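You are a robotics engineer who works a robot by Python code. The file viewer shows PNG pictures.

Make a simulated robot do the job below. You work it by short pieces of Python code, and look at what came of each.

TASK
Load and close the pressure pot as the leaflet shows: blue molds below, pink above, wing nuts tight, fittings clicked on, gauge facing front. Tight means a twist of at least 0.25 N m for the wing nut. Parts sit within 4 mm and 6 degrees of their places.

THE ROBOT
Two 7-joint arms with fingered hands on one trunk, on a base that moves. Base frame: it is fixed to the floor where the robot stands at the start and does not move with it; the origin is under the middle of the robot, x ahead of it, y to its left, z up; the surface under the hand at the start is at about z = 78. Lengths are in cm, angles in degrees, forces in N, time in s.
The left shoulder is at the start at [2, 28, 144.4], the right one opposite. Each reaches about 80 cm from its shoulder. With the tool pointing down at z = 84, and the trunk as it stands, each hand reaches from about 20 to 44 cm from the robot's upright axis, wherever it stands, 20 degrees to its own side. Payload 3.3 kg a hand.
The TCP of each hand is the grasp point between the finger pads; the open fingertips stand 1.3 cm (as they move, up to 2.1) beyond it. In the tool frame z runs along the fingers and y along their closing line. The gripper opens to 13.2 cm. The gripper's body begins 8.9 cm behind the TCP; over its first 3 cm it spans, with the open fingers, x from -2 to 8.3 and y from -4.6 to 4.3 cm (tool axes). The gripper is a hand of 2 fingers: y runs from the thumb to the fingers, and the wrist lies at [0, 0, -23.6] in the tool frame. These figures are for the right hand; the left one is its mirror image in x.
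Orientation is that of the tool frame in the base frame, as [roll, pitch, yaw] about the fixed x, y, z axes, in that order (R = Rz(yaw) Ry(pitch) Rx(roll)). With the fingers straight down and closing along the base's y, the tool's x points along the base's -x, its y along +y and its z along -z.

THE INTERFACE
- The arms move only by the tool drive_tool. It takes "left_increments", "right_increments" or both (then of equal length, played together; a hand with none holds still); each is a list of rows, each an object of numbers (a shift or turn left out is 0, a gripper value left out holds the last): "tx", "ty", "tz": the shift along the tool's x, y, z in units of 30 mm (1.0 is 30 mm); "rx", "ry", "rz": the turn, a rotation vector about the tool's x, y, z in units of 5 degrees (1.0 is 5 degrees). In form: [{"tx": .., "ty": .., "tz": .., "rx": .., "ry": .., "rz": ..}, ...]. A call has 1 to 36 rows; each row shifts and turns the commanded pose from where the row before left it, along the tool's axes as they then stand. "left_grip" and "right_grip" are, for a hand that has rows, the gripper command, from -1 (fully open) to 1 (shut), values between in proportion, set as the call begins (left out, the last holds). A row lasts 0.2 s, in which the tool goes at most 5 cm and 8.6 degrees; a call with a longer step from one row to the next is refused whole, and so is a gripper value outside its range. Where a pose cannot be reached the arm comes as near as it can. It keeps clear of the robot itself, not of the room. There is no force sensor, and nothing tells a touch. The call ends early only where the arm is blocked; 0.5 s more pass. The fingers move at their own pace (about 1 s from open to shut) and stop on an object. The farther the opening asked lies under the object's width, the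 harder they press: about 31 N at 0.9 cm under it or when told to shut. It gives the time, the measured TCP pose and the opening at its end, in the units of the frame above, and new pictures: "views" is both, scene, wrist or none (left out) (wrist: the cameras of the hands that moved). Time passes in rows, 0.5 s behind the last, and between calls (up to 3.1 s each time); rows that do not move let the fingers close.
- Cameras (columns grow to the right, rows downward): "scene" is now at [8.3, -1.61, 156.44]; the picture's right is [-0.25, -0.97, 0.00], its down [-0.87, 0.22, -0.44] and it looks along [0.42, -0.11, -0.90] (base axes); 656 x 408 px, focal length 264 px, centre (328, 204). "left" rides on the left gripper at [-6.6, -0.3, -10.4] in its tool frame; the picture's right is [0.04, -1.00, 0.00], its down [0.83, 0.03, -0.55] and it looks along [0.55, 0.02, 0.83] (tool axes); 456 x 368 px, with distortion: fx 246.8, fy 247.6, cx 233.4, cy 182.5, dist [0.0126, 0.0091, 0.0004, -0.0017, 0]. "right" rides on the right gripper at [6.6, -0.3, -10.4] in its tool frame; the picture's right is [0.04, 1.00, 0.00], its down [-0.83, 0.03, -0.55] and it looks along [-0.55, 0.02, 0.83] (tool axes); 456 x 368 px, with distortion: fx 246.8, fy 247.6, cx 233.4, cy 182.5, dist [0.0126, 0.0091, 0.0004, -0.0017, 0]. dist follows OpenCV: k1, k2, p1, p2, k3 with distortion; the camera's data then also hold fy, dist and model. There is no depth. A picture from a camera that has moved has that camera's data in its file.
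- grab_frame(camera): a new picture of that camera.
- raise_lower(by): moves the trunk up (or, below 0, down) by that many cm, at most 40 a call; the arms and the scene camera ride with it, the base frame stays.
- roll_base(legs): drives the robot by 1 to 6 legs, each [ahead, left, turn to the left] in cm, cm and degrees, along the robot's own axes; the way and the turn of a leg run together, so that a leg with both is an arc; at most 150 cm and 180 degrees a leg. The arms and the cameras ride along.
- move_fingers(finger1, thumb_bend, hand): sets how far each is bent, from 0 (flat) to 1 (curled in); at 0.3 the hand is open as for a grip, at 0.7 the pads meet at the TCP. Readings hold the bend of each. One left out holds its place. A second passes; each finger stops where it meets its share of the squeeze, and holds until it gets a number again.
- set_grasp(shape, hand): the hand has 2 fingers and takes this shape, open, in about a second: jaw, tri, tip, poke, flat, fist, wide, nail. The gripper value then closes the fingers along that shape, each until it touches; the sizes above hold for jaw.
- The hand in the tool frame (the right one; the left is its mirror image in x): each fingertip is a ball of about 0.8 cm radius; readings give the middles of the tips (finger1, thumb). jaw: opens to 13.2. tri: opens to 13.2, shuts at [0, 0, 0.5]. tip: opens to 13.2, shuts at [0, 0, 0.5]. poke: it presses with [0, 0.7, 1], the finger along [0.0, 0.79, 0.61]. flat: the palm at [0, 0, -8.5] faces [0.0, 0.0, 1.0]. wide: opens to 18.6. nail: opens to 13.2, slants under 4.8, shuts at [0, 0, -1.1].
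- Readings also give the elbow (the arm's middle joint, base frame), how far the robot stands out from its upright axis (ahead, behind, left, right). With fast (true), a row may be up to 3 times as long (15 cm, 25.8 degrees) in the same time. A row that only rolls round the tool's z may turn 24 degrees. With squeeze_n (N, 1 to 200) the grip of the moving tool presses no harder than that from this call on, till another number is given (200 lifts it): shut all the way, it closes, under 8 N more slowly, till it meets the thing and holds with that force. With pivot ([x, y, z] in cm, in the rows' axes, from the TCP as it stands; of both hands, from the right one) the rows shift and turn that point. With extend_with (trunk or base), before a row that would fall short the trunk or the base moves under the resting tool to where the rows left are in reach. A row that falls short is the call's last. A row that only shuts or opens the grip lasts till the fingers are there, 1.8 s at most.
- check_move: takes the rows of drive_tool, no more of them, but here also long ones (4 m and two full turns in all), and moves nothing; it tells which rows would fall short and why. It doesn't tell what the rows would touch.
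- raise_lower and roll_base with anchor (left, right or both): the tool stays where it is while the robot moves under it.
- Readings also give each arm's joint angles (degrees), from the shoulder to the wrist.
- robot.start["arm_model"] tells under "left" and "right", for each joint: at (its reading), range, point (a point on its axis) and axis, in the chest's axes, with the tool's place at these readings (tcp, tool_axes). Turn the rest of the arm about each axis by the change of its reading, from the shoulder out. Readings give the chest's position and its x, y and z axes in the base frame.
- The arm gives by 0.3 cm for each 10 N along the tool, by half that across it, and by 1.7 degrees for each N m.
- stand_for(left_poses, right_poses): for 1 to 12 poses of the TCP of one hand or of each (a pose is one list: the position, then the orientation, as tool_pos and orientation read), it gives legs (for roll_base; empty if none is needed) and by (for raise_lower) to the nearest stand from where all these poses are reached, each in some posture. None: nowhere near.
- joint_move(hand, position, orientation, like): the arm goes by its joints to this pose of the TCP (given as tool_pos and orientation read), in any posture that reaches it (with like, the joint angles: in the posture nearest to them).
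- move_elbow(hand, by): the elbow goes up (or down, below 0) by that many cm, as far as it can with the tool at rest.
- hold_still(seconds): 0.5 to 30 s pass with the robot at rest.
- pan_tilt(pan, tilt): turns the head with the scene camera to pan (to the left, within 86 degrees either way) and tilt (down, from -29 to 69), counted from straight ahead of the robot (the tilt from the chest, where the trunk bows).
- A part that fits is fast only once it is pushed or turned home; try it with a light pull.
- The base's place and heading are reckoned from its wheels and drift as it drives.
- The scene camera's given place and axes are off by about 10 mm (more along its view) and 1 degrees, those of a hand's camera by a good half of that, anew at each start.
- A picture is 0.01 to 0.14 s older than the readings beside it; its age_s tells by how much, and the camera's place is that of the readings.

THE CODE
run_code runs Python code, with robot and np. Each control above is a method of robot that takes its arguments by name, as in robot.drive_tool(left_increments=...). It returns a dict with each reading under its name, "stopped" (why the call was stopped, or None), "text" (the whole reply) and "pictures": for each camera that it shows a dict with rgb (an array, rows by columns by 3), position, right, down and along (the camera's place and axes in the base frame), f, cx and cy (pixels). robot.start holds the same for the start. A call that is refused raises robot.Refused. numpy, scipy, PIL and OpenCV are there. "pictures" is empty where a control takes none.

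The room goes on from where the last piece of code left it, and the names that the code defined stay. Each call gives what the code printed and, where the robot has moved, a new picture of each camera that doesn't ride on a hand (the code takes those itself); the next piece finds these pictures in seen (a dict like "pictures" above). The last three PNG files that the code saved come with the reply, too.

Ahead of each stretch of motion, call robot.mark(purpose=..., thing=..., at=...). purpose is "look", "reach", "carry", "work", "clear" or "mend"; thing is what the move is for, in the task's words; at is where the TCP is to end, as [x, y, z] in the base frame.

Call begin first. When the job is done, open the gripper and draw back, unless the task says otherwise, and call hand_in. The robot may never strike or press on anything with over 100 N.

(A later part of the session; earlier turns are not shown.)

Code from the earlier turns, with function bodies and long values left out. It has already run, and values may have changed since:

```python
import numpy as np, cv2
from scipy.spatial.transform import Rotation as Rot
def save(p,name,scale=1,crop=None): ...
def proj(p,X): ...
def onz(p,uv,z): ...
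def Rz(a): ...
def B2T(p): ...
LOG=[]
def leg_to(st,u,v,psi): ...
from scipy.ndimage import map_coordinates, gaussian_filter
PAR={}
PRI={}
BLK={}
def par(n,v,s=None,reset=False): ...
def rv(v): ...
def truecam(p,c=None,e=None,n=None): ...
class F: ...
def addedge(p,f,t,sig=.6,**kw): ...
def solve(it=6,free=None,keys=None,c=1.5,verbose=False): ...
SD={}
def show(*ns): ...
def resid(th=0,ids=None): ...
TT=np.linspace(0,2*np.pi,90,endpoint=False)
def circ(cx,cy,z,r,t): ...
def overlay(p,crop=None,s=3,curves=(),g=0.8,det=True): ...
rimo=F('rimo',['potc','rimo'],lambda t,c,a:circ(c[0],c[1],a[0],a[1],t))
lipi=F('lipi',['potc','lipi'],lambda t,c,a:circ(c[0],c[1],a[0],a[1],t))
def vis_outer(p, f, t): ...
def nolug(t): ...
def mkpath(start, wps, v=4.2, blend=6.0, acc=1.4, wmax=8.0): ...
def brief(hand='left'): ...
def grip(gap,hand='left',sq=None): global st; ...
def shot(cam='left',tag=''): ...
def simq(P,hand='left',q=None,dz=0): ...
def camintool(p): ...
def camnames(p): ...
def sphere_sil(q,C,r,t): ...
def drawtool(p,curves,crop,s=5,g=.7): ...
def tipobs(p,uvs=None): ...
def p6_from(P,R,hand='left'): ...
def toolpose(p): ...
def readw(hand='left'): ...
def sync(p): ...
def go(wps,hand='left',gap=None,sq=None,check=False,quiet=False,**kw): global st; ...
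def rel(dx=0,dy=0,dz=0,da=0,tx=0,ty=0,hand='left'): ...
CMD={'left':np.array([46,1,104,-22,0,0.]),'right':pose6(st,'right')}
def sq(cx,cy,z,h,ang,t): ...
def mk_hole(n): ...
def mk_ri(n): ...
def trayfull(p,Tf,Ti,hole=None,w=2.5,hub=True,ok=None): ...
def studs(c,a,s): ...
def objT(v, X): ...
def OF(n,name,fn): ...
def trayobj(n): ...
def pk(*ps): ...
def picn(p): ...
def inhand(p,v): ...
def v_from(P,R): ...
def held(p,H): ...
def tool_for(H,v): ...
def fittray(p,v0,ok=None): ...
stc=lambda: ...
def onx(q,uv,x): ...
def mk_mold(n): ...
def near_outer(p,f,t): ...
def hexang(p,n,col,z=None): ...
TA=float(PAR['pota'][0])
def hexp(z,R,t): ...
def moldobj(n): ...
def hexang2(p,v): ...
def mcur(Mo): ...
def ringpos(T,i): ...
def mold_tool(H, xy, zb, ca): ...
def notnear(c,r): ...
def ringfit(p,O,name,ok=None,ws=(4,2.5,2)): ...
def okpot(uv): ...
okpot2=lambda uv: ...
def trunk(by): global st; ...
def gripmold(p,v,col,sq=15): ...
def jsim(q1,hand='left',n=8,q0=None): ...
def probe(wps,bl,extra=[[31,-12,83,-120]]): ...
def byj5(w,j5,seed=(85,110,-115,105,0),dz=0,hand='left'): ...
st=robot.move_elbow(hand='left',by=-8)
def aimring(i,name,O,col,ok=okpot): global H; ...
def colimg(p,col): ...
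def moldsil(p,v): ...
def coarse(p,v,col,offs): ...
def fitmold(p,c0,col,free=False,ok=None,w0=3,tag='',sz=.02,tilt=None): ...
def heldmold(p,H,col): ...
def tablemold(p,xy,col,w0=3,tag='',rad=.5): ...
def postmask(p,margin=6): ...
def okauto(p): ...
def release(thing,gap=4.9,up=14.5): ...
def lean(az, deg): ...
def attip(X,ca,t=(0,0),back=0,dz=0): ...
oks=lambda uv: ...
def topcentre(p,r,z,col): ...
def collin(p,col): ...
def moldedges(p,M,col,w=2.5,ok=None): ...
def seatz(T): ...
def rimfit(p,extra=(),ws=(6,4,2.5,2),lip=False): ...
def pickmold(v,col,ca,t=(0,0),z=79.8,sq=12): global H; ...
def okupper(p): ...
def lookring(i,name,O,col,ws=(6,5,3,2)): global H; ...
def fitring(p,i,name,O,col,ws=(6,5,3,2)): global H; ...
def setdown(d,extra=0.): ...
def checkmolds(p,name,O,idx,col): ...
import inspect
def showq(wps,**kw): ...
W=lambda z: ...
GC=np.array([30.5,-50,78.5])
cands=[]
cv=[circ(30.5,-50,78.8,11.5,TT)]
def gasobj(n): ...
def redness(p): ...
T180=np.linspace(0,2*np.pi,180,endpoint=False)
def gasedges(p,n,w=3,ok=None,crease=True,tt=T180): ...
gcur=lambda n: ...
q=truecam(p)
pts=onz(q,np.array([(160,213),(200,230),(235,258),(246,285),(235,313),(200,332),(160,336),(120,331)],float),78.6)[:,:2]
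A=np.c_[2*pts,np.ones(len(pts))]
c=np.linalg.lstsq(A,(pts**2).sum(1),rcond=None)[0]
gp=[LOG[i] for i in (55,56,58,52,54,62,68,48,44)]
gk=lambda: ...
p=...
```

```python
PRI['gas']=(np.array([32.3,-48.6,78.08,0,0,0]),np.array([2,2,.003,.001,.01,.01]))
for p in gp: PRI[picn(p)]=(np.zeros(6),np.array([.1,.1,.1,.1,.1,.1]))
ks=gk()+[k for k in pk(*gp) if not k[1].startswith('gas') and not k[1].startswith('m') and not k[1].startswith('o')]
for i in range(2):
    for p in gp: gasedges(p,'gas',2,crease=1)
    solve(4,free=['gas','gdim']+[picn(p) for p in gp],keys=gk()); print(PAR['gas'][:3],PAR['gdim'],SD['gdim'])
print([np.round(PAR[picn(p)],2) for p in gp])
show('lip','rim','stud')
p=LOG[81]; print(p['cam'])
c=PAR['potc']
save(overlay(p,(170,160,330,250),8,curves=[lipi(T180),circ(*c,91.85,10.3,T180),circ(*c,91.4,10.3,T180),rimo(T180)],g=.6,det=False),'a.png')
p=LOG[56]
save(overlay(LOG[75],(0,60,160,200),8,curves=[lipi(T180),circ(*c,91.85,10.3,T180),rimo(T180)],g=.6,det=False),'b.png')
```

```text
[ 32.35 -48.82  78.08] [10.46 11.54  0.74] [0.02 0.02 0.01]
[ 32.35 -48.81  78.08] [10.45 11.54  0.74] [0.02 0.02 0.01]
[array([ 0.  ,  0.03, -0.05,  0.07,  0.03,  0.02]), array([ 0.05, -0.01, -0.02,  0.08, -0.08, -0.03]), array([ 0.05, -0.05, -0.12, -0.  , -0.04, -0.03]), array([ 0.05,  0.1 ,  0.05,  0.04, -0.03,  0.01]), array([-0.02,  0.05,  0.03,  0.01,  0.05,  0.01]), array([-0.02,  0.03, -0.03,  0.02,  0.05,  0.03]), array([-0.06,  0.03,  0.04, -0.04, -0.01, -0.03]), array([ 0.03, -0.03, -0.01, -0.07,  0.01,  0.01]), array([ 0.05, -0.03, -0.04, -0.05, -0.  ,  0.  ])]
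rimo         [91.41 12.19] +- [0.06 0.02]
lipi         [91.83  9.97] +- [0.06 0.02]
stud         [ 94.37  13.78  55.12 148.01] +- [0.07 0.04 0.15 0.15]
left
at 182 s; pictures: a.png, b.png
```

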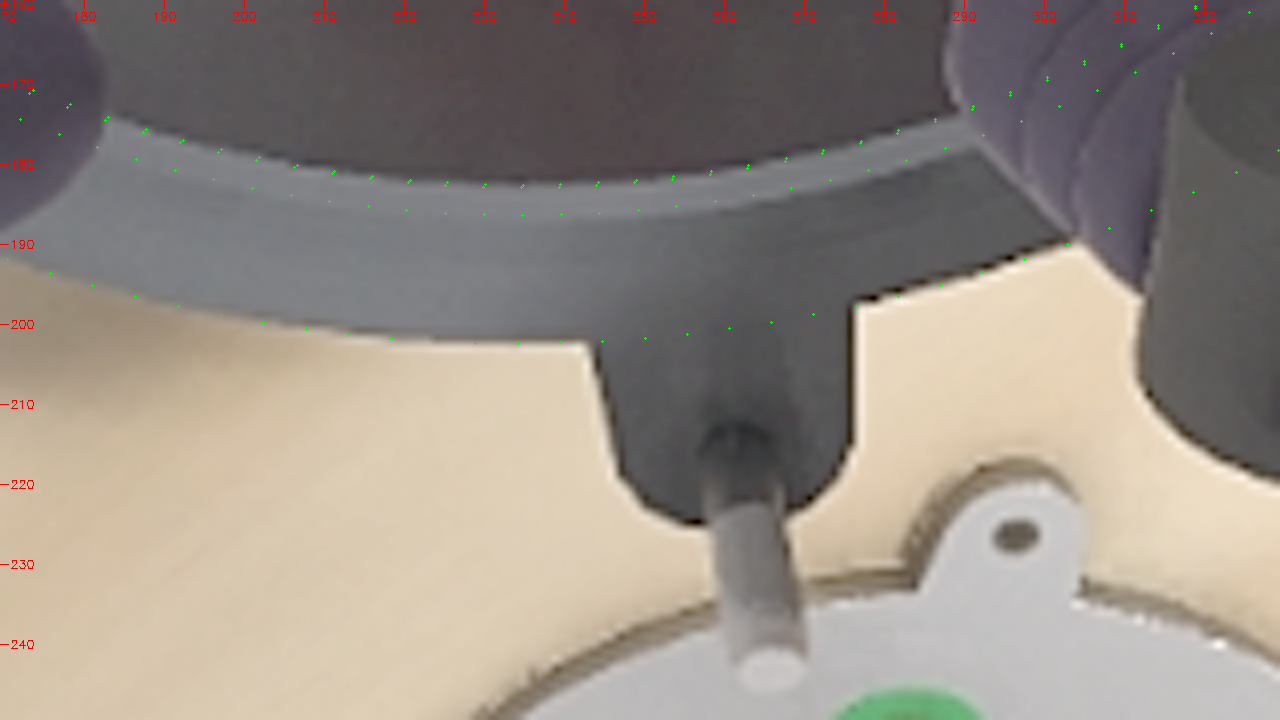

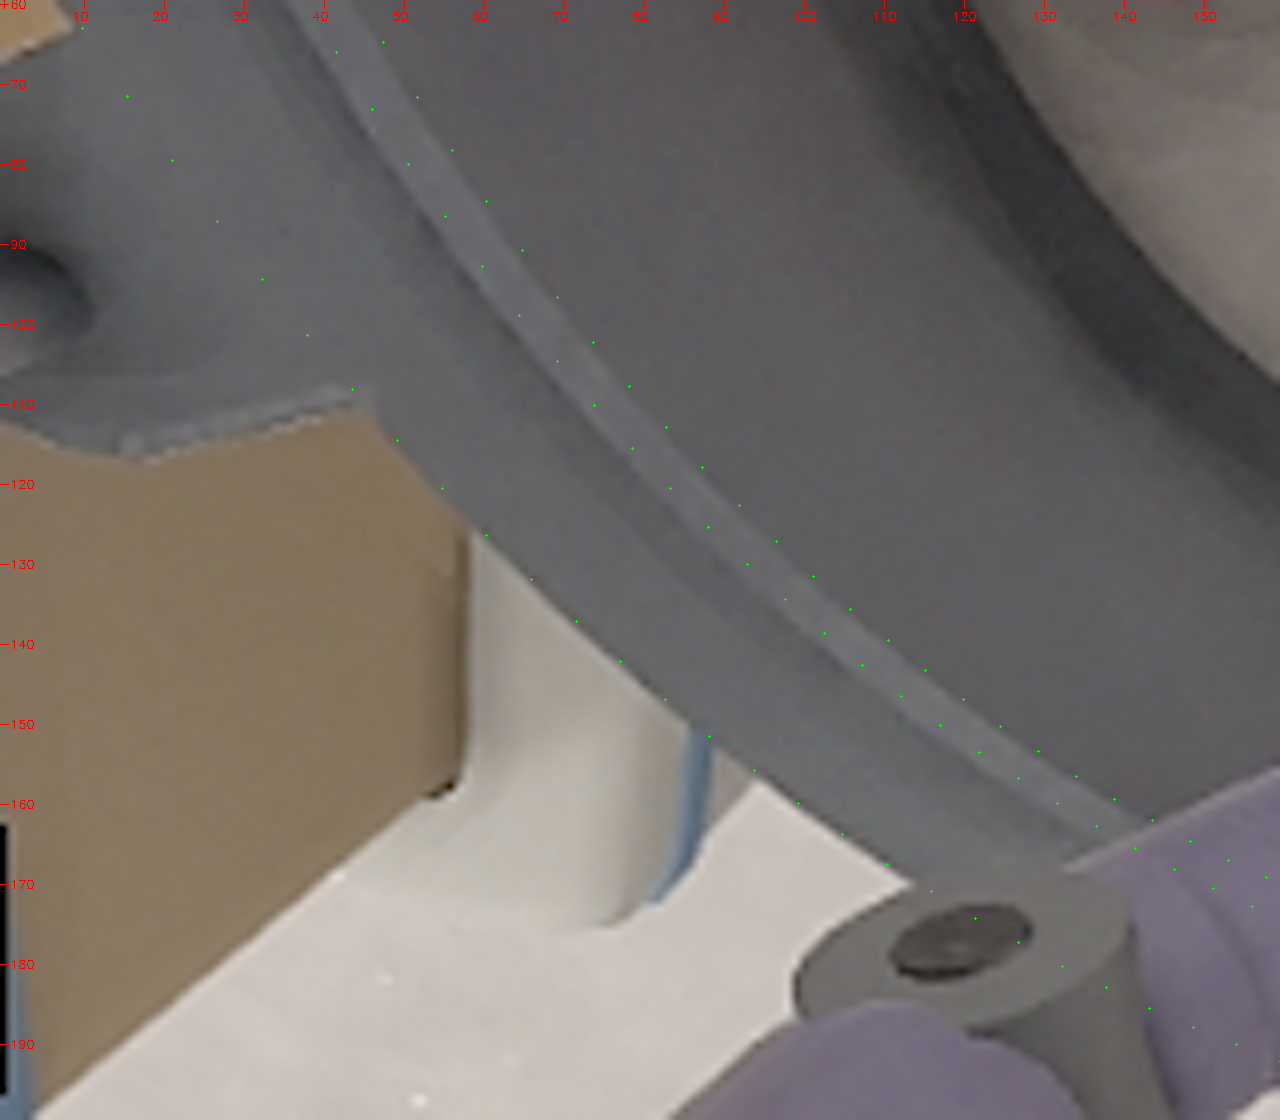

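```python
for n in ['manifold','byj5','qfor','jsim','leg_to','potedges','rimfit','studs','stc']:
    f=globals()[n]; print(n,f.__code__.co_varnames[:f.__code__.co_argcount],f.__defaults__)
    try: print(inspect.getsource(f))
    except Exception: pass
g=PAR['gas'][:2]; rm=11.0
def gpinch(al,z,c=None):
    c=g if c is None else c
    return np.r_[c+rm*np.array([np.cos(np.radians(al)),np.sin(np.radians(al))]),z,al-270,0,0]
D=np.r_[-2.02,-9.79,0,0,0,0]
for al in (105,115,125):
    P=mkpath(CMD['left'],[gpinch(al,92)-D+[2,8,0,0,0,0],gpinch(al,79.3)-D]); Q=simq(P); print(al,np.round(Q[-1],0))
    P2=mkpath(P[-1],[gpinch(al,80,PAR['potc'])-D,gpinch(al,76.6,PAR['potc'])-D]); Q2=simq(P2,q=Q[-1][4:11]); print(np.round(Q2[::2],0))
```

```text
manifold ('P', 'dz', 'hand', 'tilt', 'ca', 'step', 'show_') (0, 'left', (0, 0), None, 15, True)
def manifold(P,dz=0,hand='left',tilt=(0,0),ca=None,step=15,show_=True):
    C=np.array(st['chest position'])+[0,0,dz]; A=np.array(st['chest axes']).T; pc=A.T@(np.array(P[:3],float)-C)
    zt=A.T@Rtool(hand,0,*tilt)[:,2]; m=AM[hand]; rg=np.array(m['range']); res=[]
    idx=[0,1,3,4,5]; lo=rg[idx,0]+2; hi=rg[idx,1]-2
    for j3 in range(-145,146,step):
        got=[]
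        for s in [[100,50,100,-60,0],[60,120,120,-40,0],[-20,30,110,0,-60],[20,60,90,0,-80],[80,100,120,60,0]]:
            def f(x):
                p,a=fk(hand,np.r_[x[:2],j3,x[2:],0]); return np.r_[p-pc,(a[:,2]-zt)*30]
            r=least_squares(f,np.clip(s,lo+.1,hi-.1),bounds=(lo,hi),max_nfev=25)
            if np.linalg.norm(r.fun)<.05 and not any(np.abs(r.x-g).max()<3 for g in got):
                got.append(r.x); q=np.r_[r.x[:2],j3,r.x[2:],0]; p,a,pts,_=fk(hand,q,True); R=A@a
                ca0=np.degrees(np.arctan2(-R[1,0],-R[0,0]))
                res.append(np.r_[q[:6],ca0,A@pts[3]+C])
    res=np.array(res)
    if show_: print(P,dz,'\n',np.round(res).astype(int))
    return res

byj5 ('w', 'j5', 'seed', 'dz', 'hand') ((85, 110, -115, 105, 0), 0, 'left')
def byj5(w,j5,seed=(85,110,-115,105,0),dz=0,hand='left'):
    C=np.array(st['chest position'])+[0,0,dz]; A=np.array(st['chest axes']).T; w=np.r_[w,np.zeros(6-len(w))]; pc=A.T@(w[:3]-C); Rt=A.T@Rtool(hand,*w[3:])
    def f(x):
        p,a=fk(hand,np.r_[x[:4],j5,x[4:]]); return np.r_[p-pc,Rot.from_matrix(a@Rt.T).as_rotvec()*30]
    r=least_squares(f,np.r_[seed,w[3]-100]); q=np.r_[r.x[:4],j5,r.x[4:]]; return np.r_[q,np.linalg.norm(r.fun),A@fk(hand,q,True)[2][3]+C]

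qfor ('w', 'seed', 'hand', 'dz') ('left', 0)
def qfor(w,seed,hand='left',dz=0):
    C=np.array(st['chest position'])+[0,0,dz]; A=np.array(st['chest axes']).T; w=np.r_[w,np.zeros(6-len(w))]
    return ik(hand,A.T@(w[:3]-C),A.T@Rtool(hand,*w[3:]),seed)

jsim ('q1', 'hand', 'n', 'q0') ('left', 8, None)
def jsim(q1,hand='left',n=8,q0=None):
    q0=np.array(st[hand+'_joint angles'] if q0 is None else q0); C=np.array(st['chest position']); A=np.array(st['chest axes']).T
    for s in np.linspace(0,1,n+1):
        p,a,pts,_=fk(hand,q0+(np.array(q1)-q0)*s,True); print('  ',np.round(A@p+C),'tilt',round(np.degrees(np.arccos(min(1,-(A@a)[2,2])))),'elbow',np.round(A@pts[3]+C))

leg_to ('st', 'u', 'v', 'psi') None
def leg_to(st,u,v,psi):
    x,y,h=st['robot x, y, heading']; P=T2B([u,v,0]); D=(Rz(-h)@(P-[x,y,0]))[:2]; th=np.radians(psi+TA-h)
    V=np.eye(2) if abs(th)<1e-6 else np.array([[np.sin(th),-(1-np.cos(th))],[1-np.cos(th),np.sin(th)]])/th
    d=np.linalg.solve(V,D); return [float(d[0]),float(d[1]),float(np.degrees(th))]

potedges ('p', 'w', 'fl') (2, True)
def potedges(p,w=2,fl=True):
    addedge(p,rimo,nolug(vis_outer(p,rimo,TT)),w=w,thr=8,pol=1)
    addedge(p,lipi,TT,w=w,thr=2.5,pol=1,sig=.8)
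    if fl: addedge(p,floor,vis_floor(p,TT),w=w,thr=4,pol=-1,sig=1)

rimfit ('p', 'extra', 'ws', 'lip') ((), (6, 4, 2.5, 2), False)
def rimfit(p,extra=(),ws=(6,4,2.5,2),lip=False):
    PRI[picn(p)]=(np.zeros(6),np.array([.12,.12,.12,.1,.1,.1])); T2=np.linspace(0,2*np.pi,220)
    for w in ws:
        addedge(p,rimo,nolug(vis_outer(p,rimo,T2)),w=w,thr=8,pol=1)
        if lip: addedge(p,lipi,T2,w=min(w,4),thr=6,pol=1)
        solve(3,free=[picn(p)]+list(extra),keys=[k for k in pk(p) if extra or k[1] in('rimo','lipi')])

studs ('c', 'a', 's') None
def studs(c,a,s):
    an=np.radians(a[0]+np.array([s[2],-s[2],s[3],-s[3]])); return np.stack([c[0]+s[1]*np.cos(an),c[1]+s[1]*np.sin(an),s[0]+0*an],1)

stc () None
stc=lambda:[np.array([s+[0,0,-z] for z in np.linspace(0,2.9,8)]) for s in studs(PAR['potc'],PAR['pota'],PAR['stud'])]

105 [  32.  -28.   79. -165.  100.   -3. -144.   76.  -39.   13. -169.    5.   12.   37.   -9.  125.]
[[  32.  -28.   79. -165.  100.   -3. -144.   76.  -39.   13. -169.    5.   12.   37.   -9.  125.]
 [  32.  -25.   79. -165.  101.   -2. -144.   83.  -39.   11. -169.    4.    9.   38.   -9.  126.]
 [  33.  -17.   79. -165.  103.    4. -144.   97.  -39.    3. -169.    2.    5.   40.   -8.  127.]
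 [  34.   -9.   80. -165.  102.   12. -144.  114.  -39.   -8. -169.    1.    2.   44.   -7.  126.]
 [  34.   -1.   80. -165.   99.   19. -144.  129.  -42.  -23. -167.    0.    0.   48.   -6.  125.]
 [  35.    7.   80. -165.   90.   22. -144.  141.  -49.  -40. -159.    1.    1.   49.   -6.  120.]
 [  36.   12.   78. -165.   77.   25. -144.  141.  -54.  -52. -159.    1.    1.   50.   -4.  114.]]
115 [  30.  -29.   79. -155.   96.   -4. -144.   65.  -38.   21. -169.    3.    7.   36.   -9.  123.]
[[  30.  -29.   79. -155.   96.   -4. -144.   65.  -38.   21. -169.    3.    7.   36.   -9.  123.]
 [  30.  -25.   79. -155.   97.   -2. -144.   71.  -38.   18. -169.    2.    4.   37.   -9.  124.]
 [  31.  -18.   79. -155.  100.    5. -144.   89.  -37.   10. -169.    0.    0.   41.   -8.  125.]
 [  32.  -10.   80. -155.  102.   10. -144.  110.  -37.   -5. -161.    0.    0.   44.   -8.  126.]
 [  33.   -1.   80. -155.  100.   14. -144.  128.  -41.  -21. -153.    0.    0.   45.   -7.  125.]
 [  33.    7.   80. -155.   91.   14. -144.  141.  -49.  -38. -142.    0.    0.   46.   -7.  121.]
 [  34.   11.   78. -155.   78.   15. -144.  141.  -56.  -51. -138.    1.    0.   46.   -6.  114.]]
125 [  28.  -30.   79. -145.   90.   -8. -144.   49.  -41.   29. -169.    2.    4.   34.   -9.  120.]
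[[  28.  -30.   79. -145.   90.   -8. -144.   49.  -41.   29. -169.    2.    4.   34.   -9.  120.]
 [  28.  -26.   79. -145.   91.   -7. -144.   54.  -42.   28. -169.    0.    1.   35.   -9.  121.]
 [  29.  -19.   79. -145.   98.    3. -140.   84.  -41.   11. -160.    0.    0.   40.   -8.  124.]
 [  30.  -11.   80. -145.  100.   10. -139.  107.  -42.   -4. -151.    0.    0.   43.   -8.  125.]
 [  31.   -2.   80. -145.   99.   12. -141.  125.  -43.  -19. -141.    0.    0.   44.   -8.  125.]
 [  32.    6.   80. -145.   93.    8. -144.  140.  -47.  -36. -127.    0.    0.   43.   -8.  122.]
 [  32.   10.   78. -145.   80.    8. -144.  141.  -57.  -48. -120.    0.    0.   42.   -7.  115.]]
at 182 s; pictures: none, as the robot has not moved
```

```python
x,y,h=st['robot x, y, heading']; uvb=B2T([x,y,0]); print(x,y,h,uvb,h-TA)
leg=leg_to(st,uvb[0],uvb[1]-10,h-TA); print(leg)
print({k:st[k] for k in st if 'stand' in k or 'out' in k})
def gpose(c,al,z): return np.r_[np.array(c[:2])+rm*np.array([np.cos(np.radians(al)),np.sin(np.radians(al))]),z,al-90,0,0]
P=mkpath(CMD['left'],[gpose(g,90,97)-D+[4,14,0,-50,0,0],gpose(g,90,79.3)-D]); Q=simq(P); print(np.round(Q[::3],0),np.round(Q[-1]))
dz=np.r_[0,0,16,0,0,0]
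P2=mkpath(P[-1]+[0,0,1.5,0,0,0],[gpose(PAR['potc'],-12,97)-D-dz,gpose(PAR['potc'],-12,93)-D-dz]); Q2=simq(P2,q=Q[-1][4:11]); print(np.round(Q2[::2],0))
```

```text
8.12 18.83 -81.9 [ 4.15 20.08  0.  ] -70.24748619834706
[9.411611885533786, -3.379580109433593, 0.0]
{"left joints allow a turn about the tool's z of": [10.0, -320.0], 'stands out': [44.2, 28.9, 55.0, 34.1]}
[[  41.   -5.   97. -143.  122.   48. -117.  134.  -74.   13. -158.    0.    0.   58.    4.  133.]
 [  41.   -7.   97. -129.  121.   46. -117.  131.  -73.   13. -145.    0.    0.   58.    3.  133.]
 [  40.   -9.   97. -106.  119.   42. -116.  126.  -73.   14. -123.    0.    0.   56.    2.  133.]
 [  39.  -11.   97.  -83.  117.   39. -115.  120.  -73.   14. -102.    0.    0.   55.    1.  133.]
 [  39.  -13.   97.  -60.  115.   36. -114.  114.  -74.   14.  -82.    0.    0.   54.   -1.  132.]
 [  37.  -18.   92.  -36.  106.   28. -115.   98.  -71.   11.  -66.    0.    0.   51.   -4.  129.]
 [  35.  -24.   84.  -13.   92.   13. -118.   66.  -65.   12.  -57.    0.    0.   44.   -8.  122.]
 [  34.  -28.   79.    0.   82.   -3. -129.   31.  -60.   27.  -53.    0.    0.   36.   -8.  117.]] [  34.  -28.   79.    0.   82.   -3. -129.   31.  -60.   27.  -53.    0.    0.   36.   -8.  117.]
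[[  34.  -28.   81.    0.   85.   -1. -127.   36.  -62.   25.  -53.    0.    0.   37.   -8.  118.]
 [  35.  -26.   81.   -7.   88.    7. -123.   51.  -60.   18.  -55.    0.    0.   41.   -8.  120.]
 [  38.  -22.   81.  -22.   91.   18. -124.   72.  -57.   10.  -63.    0.    0.   46.   -7.  122.]
 [  40.  -18.   81.  -38.   95.   26. -128.   88.  -54.    5.  -74.    0.    0.   50.   -5.  123.]
 [  42.  -14.   81.  -54.   98.   33. -132.  100.  -51.   -0.  -88.    0.    0.   54.   -3.  124.]
 [  45.  -10.   81.  -69.  100.   40. -137.  109.  -49.   -5. -104.    0.    0.   56.   -0.  125.]
 [  47.   -5.   81.  -85.  103.   48. -142.  117.  -48.  -10. -122.    0.    0.   59.    3.  125.]
 [  49.   -1.   80. -100.  103.   57. -144.  122.  -48.  -15. -143.    0.    0.   62.    7.  124.]
 [  49.   -1.   77. -102.   96.   56. -144.  117.  -42.  -18. -148.    0.    0.   61.    6.  122.]]
at 182 s; pictures: none, as the robot has not moved
```

```python
robot.mark(purpose='reach',thing='red gasket',at=[32.35,-37.8,79.3])
w_before=readw()
st=robot.roll_base(legs=[[float(leg[0]*1.03),float(leg[1]*1.03),0.]]); print(st['text'][:300]); print(st['robot x, y, heading'])
EPOCH=2; par('ep2',PAR['ep1'].copy(),[.5,.5,.7],reset=True)
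p=shot(); ps=shot('scene'); print(p['epoch'],ps['epoch'],PAR['ep1'])
brief()
cv=[rimo(TT),lipi(TT)]+stc()+gcur('gas')[1:2]
save(overlay(p,None,2,curves=cv),'a.png'); save(overlay(ps,(200,80,600,340),3,curves=cv),'b.png')
```

```text
time_s: 184.0
left_tool_pos: [39.41, -15.64, 97.44]
left_orientation: [-179.2, -0.8, 37.4]
left_finger_gap: 4.98
left_shape: jaw
left_bend: [0.55, 0.55]
left_fingertips: [[0.01, 3.32, 0.5], [0.0, -3.27, 0.54]]
left_joint angles: [122.7, 47.4, -117.1, 135.6, -73.6, 13.4, -156.0]
left_elbow: [56.22, -
[5.81, 8.44, -82.0]
2 2 [0. 0. 0.]
t=184.0 left [  39.41  -15.64   97.44 -142.59    1.12   -0.15] gap 4.98 tips [[0.01, 3.32, 0.5], [0.0, -3.27, 0.54]] q [122.7, 47.4, -117.1, 135.6, -73.6, 13.4, -156.0] elbow [56.22, -6.2, 133.09] chest z 122.82
at 184 s; pictures: scene, a.png, b.png
```

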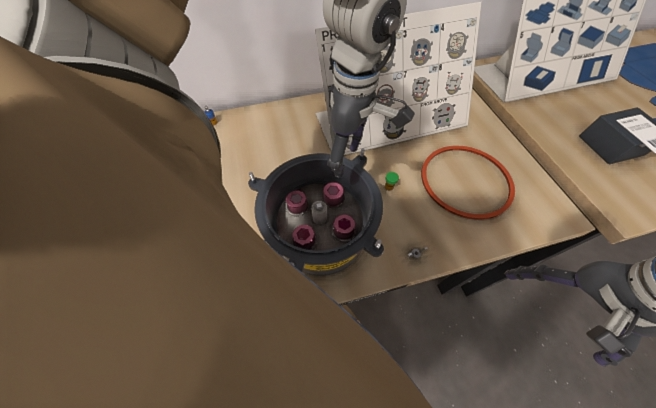

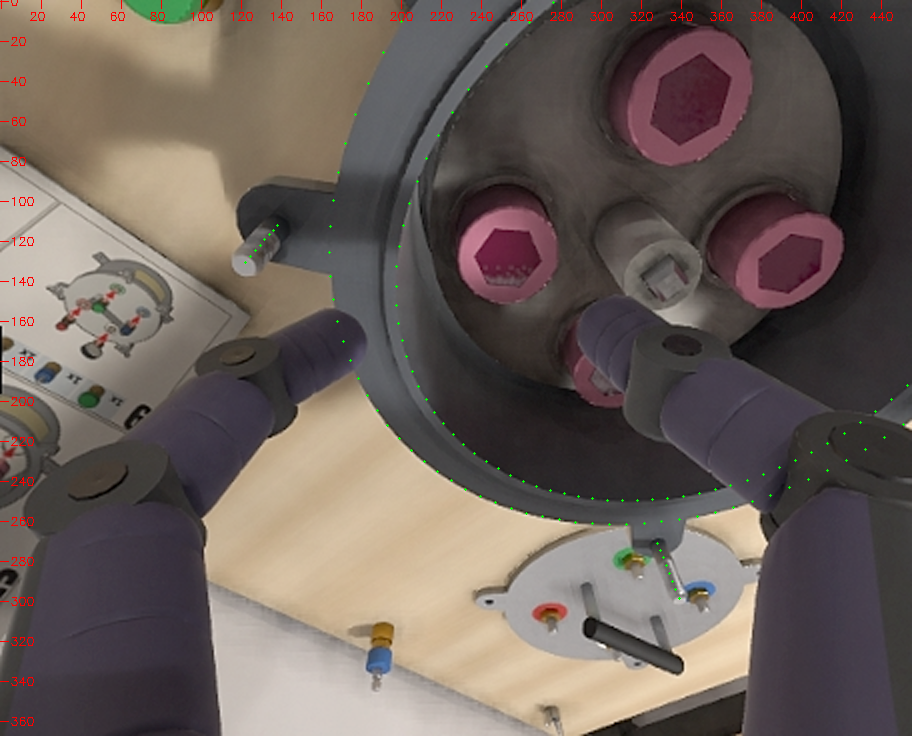

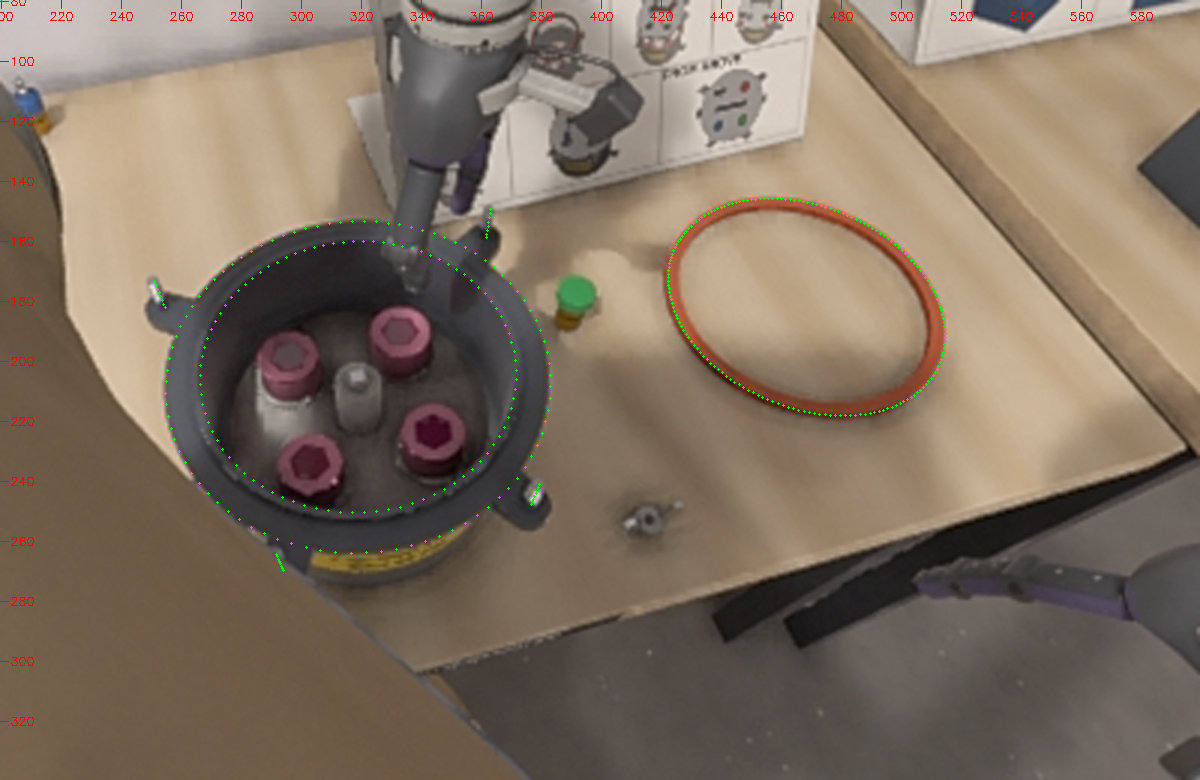

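```python
T2=np.linspace(0,2*np.pi,220)
PRI[picn(p)]=(np.zeros(6),np.array([.08,.08,.08,.1,.1,.1]))
for w in (3,2,2):
    for pp in (p,ps):
        addedge(pp,rimo,nolug(vis_outer(pp,rimo,T2)),w=w,thr=8,pol=1)
    addedge(p,lipi,T2,w=w,thr=6,pol=1)
    gasedges(ps,'gas',w,crease=0)
    solve(3,free=['ep2',picn(p),picn(ps)],keys=pk(p,ps))
show('ep2'); print(PAR[picn(p)],PAR[picn(ps)]); resid(0,[p['id'],ps['id']])
CMD['left']=p6_from(*toolpose(p)); print(CMD['left'],readw())
T=PAR['TU']
okm=lambda uv:np.hypot(*(onz(truecam(p),uv,PAR['lipi'][0])[:,:2]-PAR['potc']).T)<PAR['lipi'][1]-.1
for i in (1,2,3):
    r=ringpos(T,i); v,Mo=fitmold(p,np.r_[r,seatz(T),0,0,0],'p',free=True,tag='r%d'%i,ok=okm); print('ring',i,'offset',v[:2]-r,'dz %.2f'%(v[2]-seatz(T)),'tilt',v[4:])
wps=[gpose(g,90,97)+[3,12,0,-50,0,0],gpose(g,90,82.5)]
go(wps+[gpose(g,90,79.3)],check=True); P,Q=showq(wps)
```

```text
ep2          [-0.03 -0.08  0.03] +- [0.08 0.07 0.15]
[0.04 0.01 0.07 0.   0.01 0.  ] [ 0.15 -0.    0.05  0.08  0.12 -0.19]
(83, 'rimo', 'e') 56 med|r| 0.07 mean 0.04
(84, 'rimo', 'e') 111 med|r| 0.06 mean 0.04
(83, 'lipi', 'e') 94 med|r| 0.08 mean -0.05
(84, 'gasob', 'e') 78 med|r| 0.41 mean 0.41
(84, 'gasot', 'e') 102 med|r| 0.37 mean 0.37
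(84, 'gasib', 'e') 102 med|r| 0.59 mean -0.59
(84, 'gasit', 'e') 78 med|r| 0.43 mean -0.43
[  39.36  -15.68   97.37 -142.71    1.12   -0.13] [  39.39  -15.72   97.44 -142.56    1.12   -0.15]
ring 1 offset [-0.02 -0.06] dz 0.11 tilt [-0.58 -0.1 ]
ring 2 offset [ 0.07 -0.1 ] dz 0.07 tilt [-0.32 -0.05]
ring 3 offset [ 0.07 -0.07] dz 0.06 tilt [-0.55  0.34]
21 rows; every row is in reach
[[  39.  -16.   97. -143.  122.   47. -117.  134.  -73.   13. -157.    0.    0.   56.   -6.  133.]
 [  39.  -16.   97. -140.  122.   47. -117.  133.  -73.   13. -155.    0.    0.   56.   -6.  133.]
 [  39.  -16.   97. -136.  122.   46. -117.  132.  -73.   13. -151.    0.    0.   56.   -7.  133.]
 [  39.  -17.   97. -129.  121.   45. -117.  130.  -73.   14. -145.    0.    0.   55.   -7.  133.]
 [  38.  -18.   97. -121.  120.   43. -117.  128.  -73.   14. -137.    0.    0.   55.   -8.  133.]
 [  38.  -19.   97. -113.  120.   42. -116.  126.  -73.   14. -130.    0.    0.   54.   -8.  133.]
 [  38.  -20.   97. -106.  119.   41. -116.  124.  -73.   14. -123.    0.    0.   54.   -9.  133.]
 [  37.  -21.   97.  -98.  118.   39. -115.  122.  -73.   14. -117.    0.    0.   53.   -9.  133.]
 [  37.  -21.   97.  -90.  117.   38. -115.  119.  -73.   14. -110.    0.    0.   53.  -10.  133.]
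 [  37.  -22.   97.  -83.  117.   37. -115.  117.  -73.   14. -103.    0.    0.   53.  -10.  133.]
 [  36.  -23.   97.  -75.  116.   35. -114.  115.  -73.   15.  -96.    0.    0.   52.  -11.  132.]
 [  36.  -24.   97.  -67.  115.   34. -114.  112.  -74.   15.  -89.    0.    0.   51.  -11.  132.]
 [  36.  -25.   97.  -60.  114.   33. -113.  110.  -74.   15.  -83.    0.    0.   51.  -12.  132.]
 [  35.  -26.   96.  -52.  113.   31. -113.  106.  -74.   15.  -76.    0.    0.   50.  -13.  132.]
 [  35.  -27.   95.  -44.  110.   29. -113.  101.  -73.   14.  -71.    0.    0.   49.  -14.  131.]
 [  35.  -29.   93.  -36.  106.   26. -114.   95.  -72.   12.  -66.    0.    0.   48.  -15.  129.]
 [  34.  -31.   91.  -29.  103.   22. -115.   87.  -70.   12.  -62.    0.    0.   47.  -16.  127.]
 [  34.  -33.   89.  -21.   99.   18. -115.   78.  -69.   12.  -59.    0.    0.   45.  -17.  126.]
 [  33.  -35.   86.  -13.   95.   14. -116.   68.  -68.   13.  -56.    0.    0.   43.  -18.  124.]
 [  33.  -36.   84.   -6.   91.    9. -118.   57.  -66.   15.  -54.    0.    0.   40.  -18.  122.]
 [  32.  -37.   83.   -2.   89.    5. -120.   48.  -66.   18.  -53.    0.    0.   38.  -19.  120.]
 [  32.  -38.   82.    0.   88.    3. -121.   43.  -65.   20.  -52.    0.    0.   37.  -19.  120.]]
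at 184 s; pictures: scene
```

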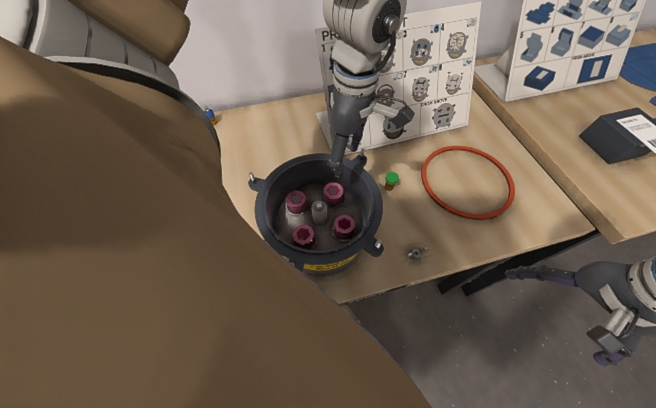

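```python
go(wps,gap=2.8)
p=shot()
def fitgas(p,v0,sd,ws=(5,3,2,2),crease=True,ps=None,tag=''):
    n='gs%d%s'%(p['id'],tag); par(n,v0,sd,reset=True)
    pl=[p]+([ps] if ps is not None else [])
    for w in ws:
        for pp in pl: gasedges(pp,n,w if pp is p else min(w,3),crease=crease and w<=2 and pp is p)
        solve(3,free=[n],keys=[k for k in pk(*pl) if k[1].startswith(n)])
    return PAR[n].copy(),n
v,n=fitgas(p,PAR['gas'],[1,1,.3,.001,.01,.01]); print(v,SD[n])
P_,R_=toolpose(p); print('tool',P_,'radial',np.linalg.norm(P_[:2]-v[:2]),'height',P_[2]-v[2])
save(overlay(p,None,3,curves=gcur(n)),'a.png')
```

```text
t=189.4 left [ 32.33 -37.8   82.47   0.     0.    -0.1 ] gap 2.7 tips [[-0.01, 2.19, 0.51], [-0.04, -2.16, 0.54]] q [88.9, 4.5, -120.9, 48.3, -64.4, 18.0, -49.6] elbow [38.04, -18.52, 120.47] chest z 122.82 
   rows 21 read-cmd [-0.04 -0.07 -0.03  0.03  0.   -0.1 ]
[ 32.65 -48.82  78.08   0.    -0.     0.  ] [0.03 0.01 0.04 0.   0.01 0.01]
tool [ 32.57 -37.85  82.65] radial 10.972769711867112 height 4.570265440050292
at 189 s; pictures: scene, a.png
```

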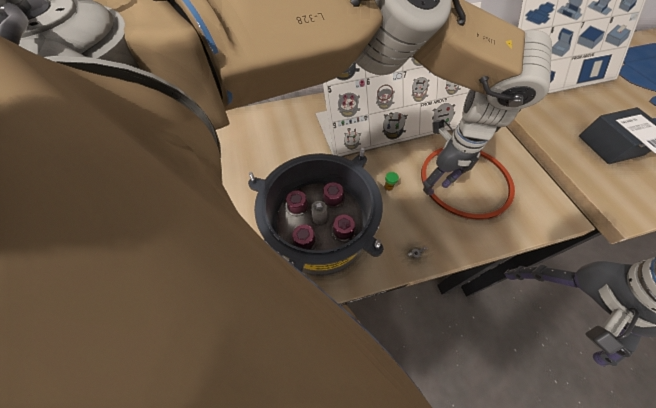

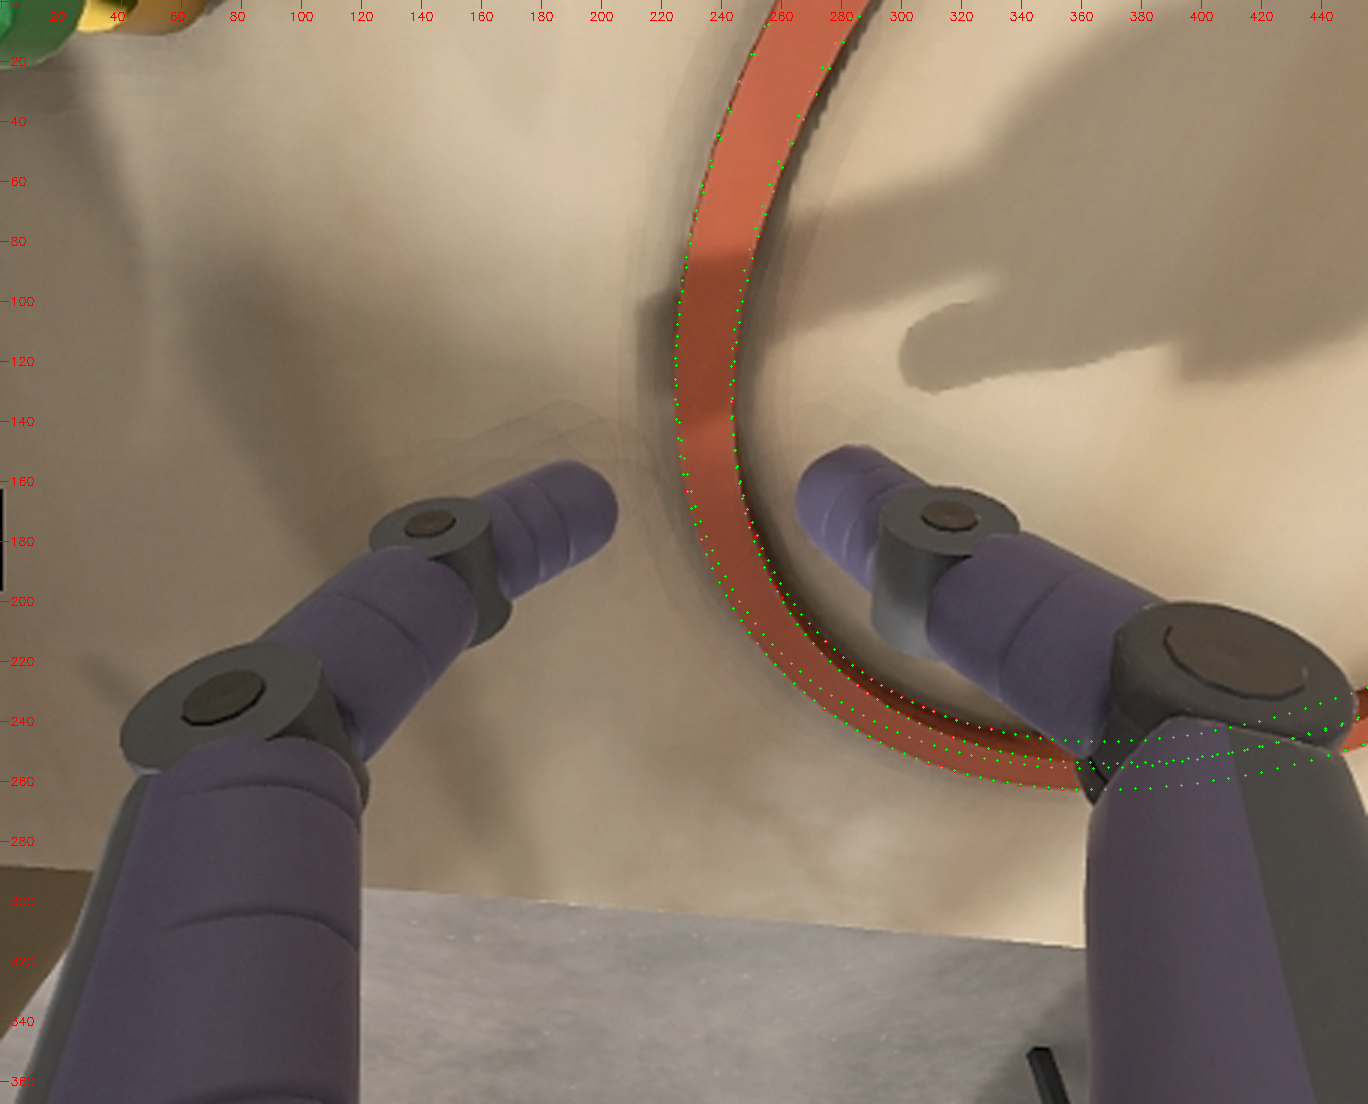

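```python
CMD['left']=(p6_from(P_,R_)+readw())/2; c=CMD['left'].copy(); print(c)
tgt=np.r_[c[0]+.06,c[1]+.03,79.3,0,0,0]
go([(tgt+[0,0,.6,0,0,0],1.5),(tgt,.4)],blend=.05)
p=shot(); v,n=fitgas(p,v,[1,1,.3,.001,.01,.01]); print(v,SD[n])
P_,R_=toolpose(p); print('tool',P_,'radial',np.linalg.norm(P_[:2]-v[:2]),'height',P_[2]-v[2])
save(overlay(p,(150,80,380,300),5,curves=gcur(n)),'a.png')
```

```text
[ 32.44 -37.86  82.56  -0.07  -0.05  -0.19]
t=190.7 left [ 32.45 -37.82  79.49   0.1    0.1   -0.1 ] gap 2.87 tips [[-0.03, 2.32, 0.52], [-0.04, -2.16, 0.54]] q [84.3, 1.5, -124.0, 40.9, -61.2, 20.0, -51.5] elbow [36.61, -18.58, 118.07] chest z 122.81 
   rows 4 read-cmd [-0.07 -0.07  0.19  0.13  0.1  -0.1 ]
[ 32.53 -48.84  77.95   0.    -0.    -0.  ] [0.03 0.01 0.03 0.   0.01 0.01]
tool [ 32.55 -37.82  79.42] radial 11.027421887829135 height 1.4692442850515306
at 191 s; pictures: scene, a.png
```

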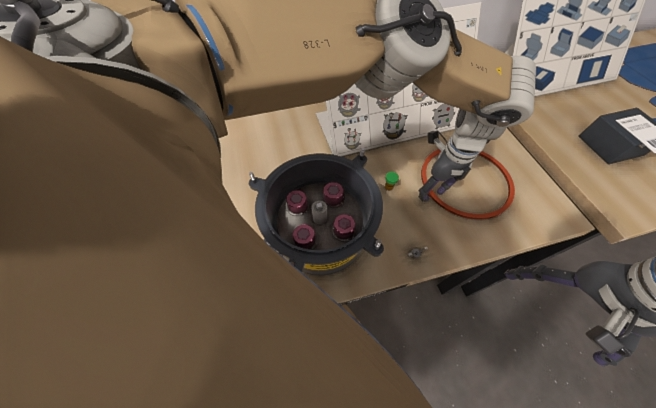

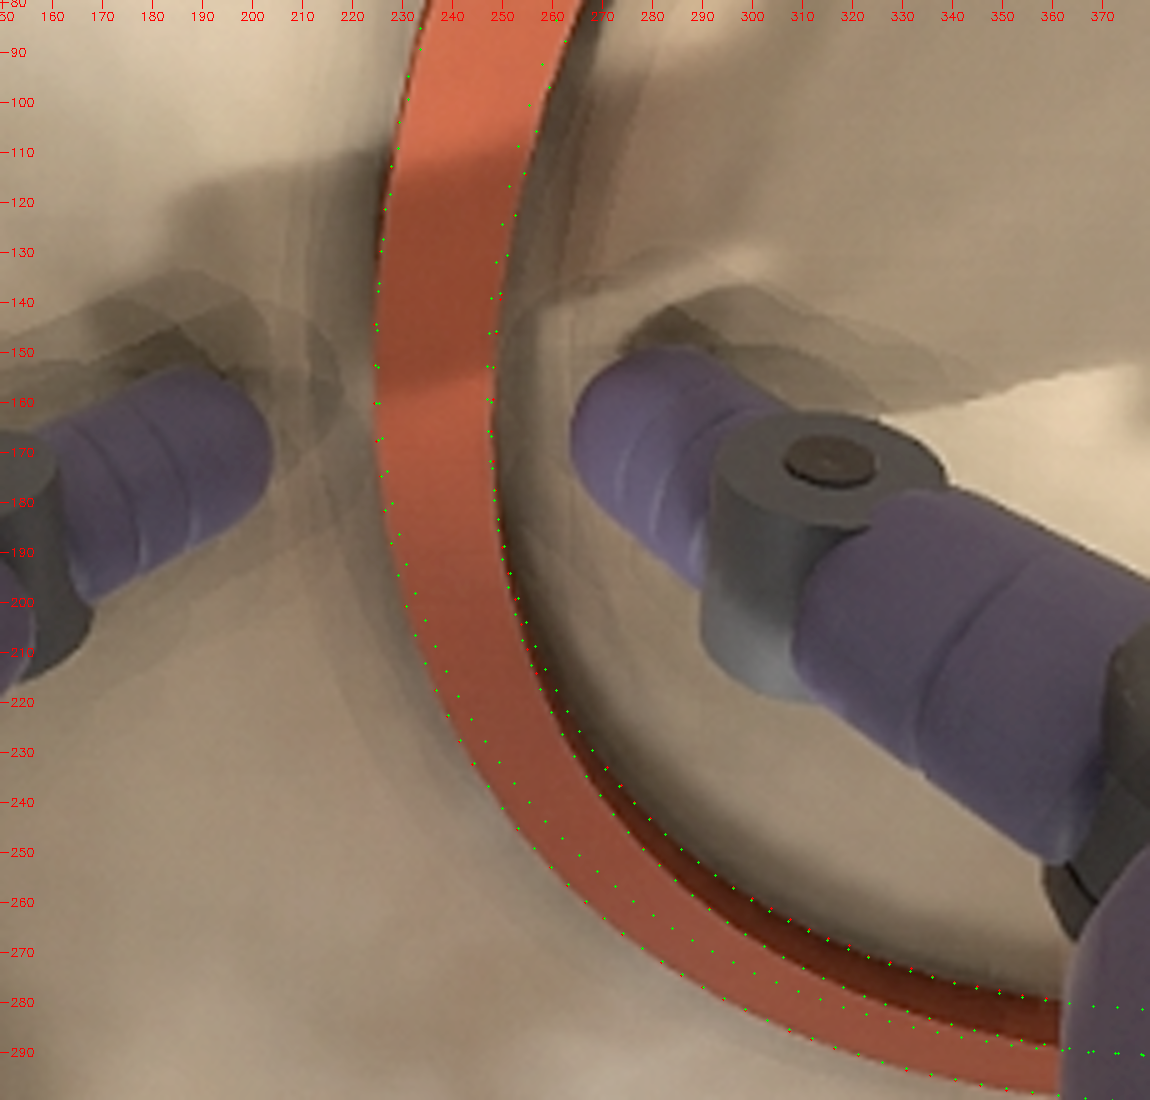

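```python
go([(rel(dz=-.12),.3)],gap=0,sq=31)
grip(0)
p=shot(); v,n=fitgas(p,v,[1,1,.3,.001,1,1]); print(v,SD[n])
P_,R_=toolpose(p); print('tool',P_,'radial',np.linalg.norm(P_[:2]-v[:2]),'height',P_[2]-v[2])
save(overlay(p,(150,80,380,300),5,curves=gcur(n)),'a.png')
```

```text
t=191.4 left [ 32.43 -37.9   79.38  -0.    -0.2   -0.1 ] gap 1.75 tips [[0.05, 1.69, 0.51], [0.03, -1.73, 0.47]] q [84.3, 1.7, -123.8, 41.2, -61.0, 19.4, -51.3] elbow [36.67, -18.54, 118.02] chest z 122.8 
   rows 1 read-cmd [-0.09 -0.15  0.2   0.03 -0.2  -0.1 ]
t=192.3 left [ 32.43 -38.06  79.43   0.1   -0.2    0.1 ] gap 0.68 tips [[0.07, 1.08, 0.49], [-0.02, -0.9, 0.42]] q [84.2, 1.5, -124.0, 40.5, -60.8, 20.1, -51.6] elbow [36.74, -18.42, 118.0] chest z 122.85 
[ 32.68 -48.92  78.03   0.     0.04  -0.12] [0.04 0.01 0.06 0.   0.19 0.27]
tool [ 32.59 -38.09  79.39] radial 10.831326895724837 height 1.365771537958281
at 192 s; pictures: scene, a.png
```

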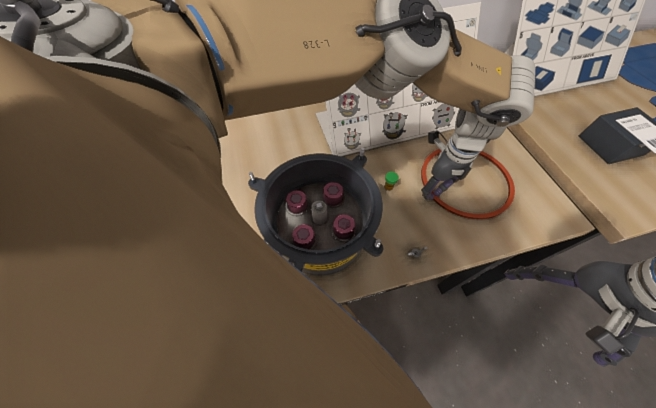

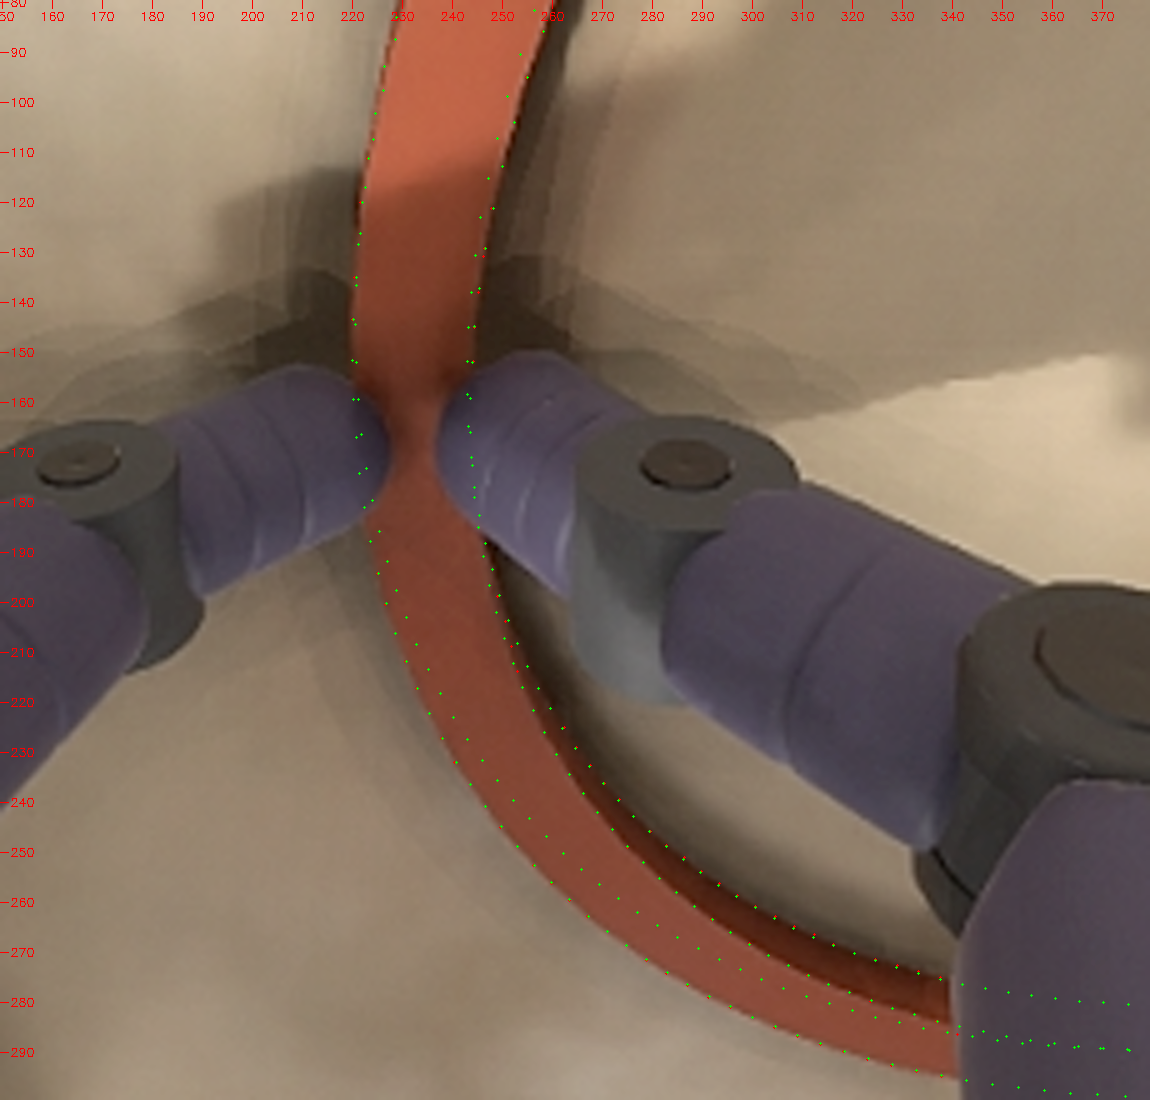

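```python
Hg=inhand(p,v); print(Hg[0])
robot.mark(purpose='carry',thing='red gasket',at=[47.4,-10.7,93.1])
go([(rel(dz=2.7),.8)])
p=shot(); ps=shot('scene')
def heldgas(p,ps,Hg,rng=np.arange(-14,3,1.)):
    P_,R_=toolpose(p); best=None; rd=redness(ps); q=truecam(ps); rd2=redness(p); q2=truecam(p)
    for a in rng:
        for b in np.arange(-6,6.1,2):
            Rr=Rot.from_euler('xy',[a,b],degrees=True).as_matrix(); piv=np.array([0,0,.7])
            v=v_from(P_+R_@(piv+Rr@(Hg[0]-piv)),R_@Rr@Hg[1]); X=objT(v,circ(0,0,.6,11,TT)); s=0
            for r_,qq in ((rd,q),(rd2,q2)):
                uv=proj(qq,X); s+=(map_coordinates(r_,[uv[:,1],uv[:,0]],order=1)>.28)[((X-qq['position'])@qq['along'])>2].sum()
            if best is None or s>best[0]: best=(s,a,b,v)
    print('coarse',best[:3])
    v,n=fitgas(p,best[3],[1,1,1,.001,4,4],ws=(4,3,2,2),ps=ps); return v,n
v,n=heldgas(p,ps,Hg,np.arange(-14,14.1,1.)); print(v,SD[n]); print('in hand',inhand(p,v)[0])
save(overlay(p,(150,80,380,300),5,curves=gcur(n)),'a.png'); save(overlay(ps,(400,120,540,240),8,curves=gcur(n)[1:2]),'b.png')
```

```text
[ -0.08 -10.83   1.4 ]
t=193.6 left [ 32.34 -37.71  81.78  -0.     0.3    0.2 ] gap 0.61 tips [[0.01, 0.6, 0.23], [-0.07, -0.44, 0.18]] q [87.9, 4.2, -121.2, 46.9, -63.9, 18.4, -50.2] elbow [37.75, -18.8, 119.87] chest z 122.85 
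   rows 4 read-cmd [-0.18  0.04 -0.1   0.03  0.3   0.2 ]
coarse (np.int64(83), np.float64(-6.0), np.float64(0.0))
[ 32.06 -48.64  79.35  -0.09   5.06  -1.43] [0.01 0.01 0.02 0.   0.09 0.12]
in hand [  0.36 -11.     2.55]
at 194 s; pictures: scene, a.png, b.png
```

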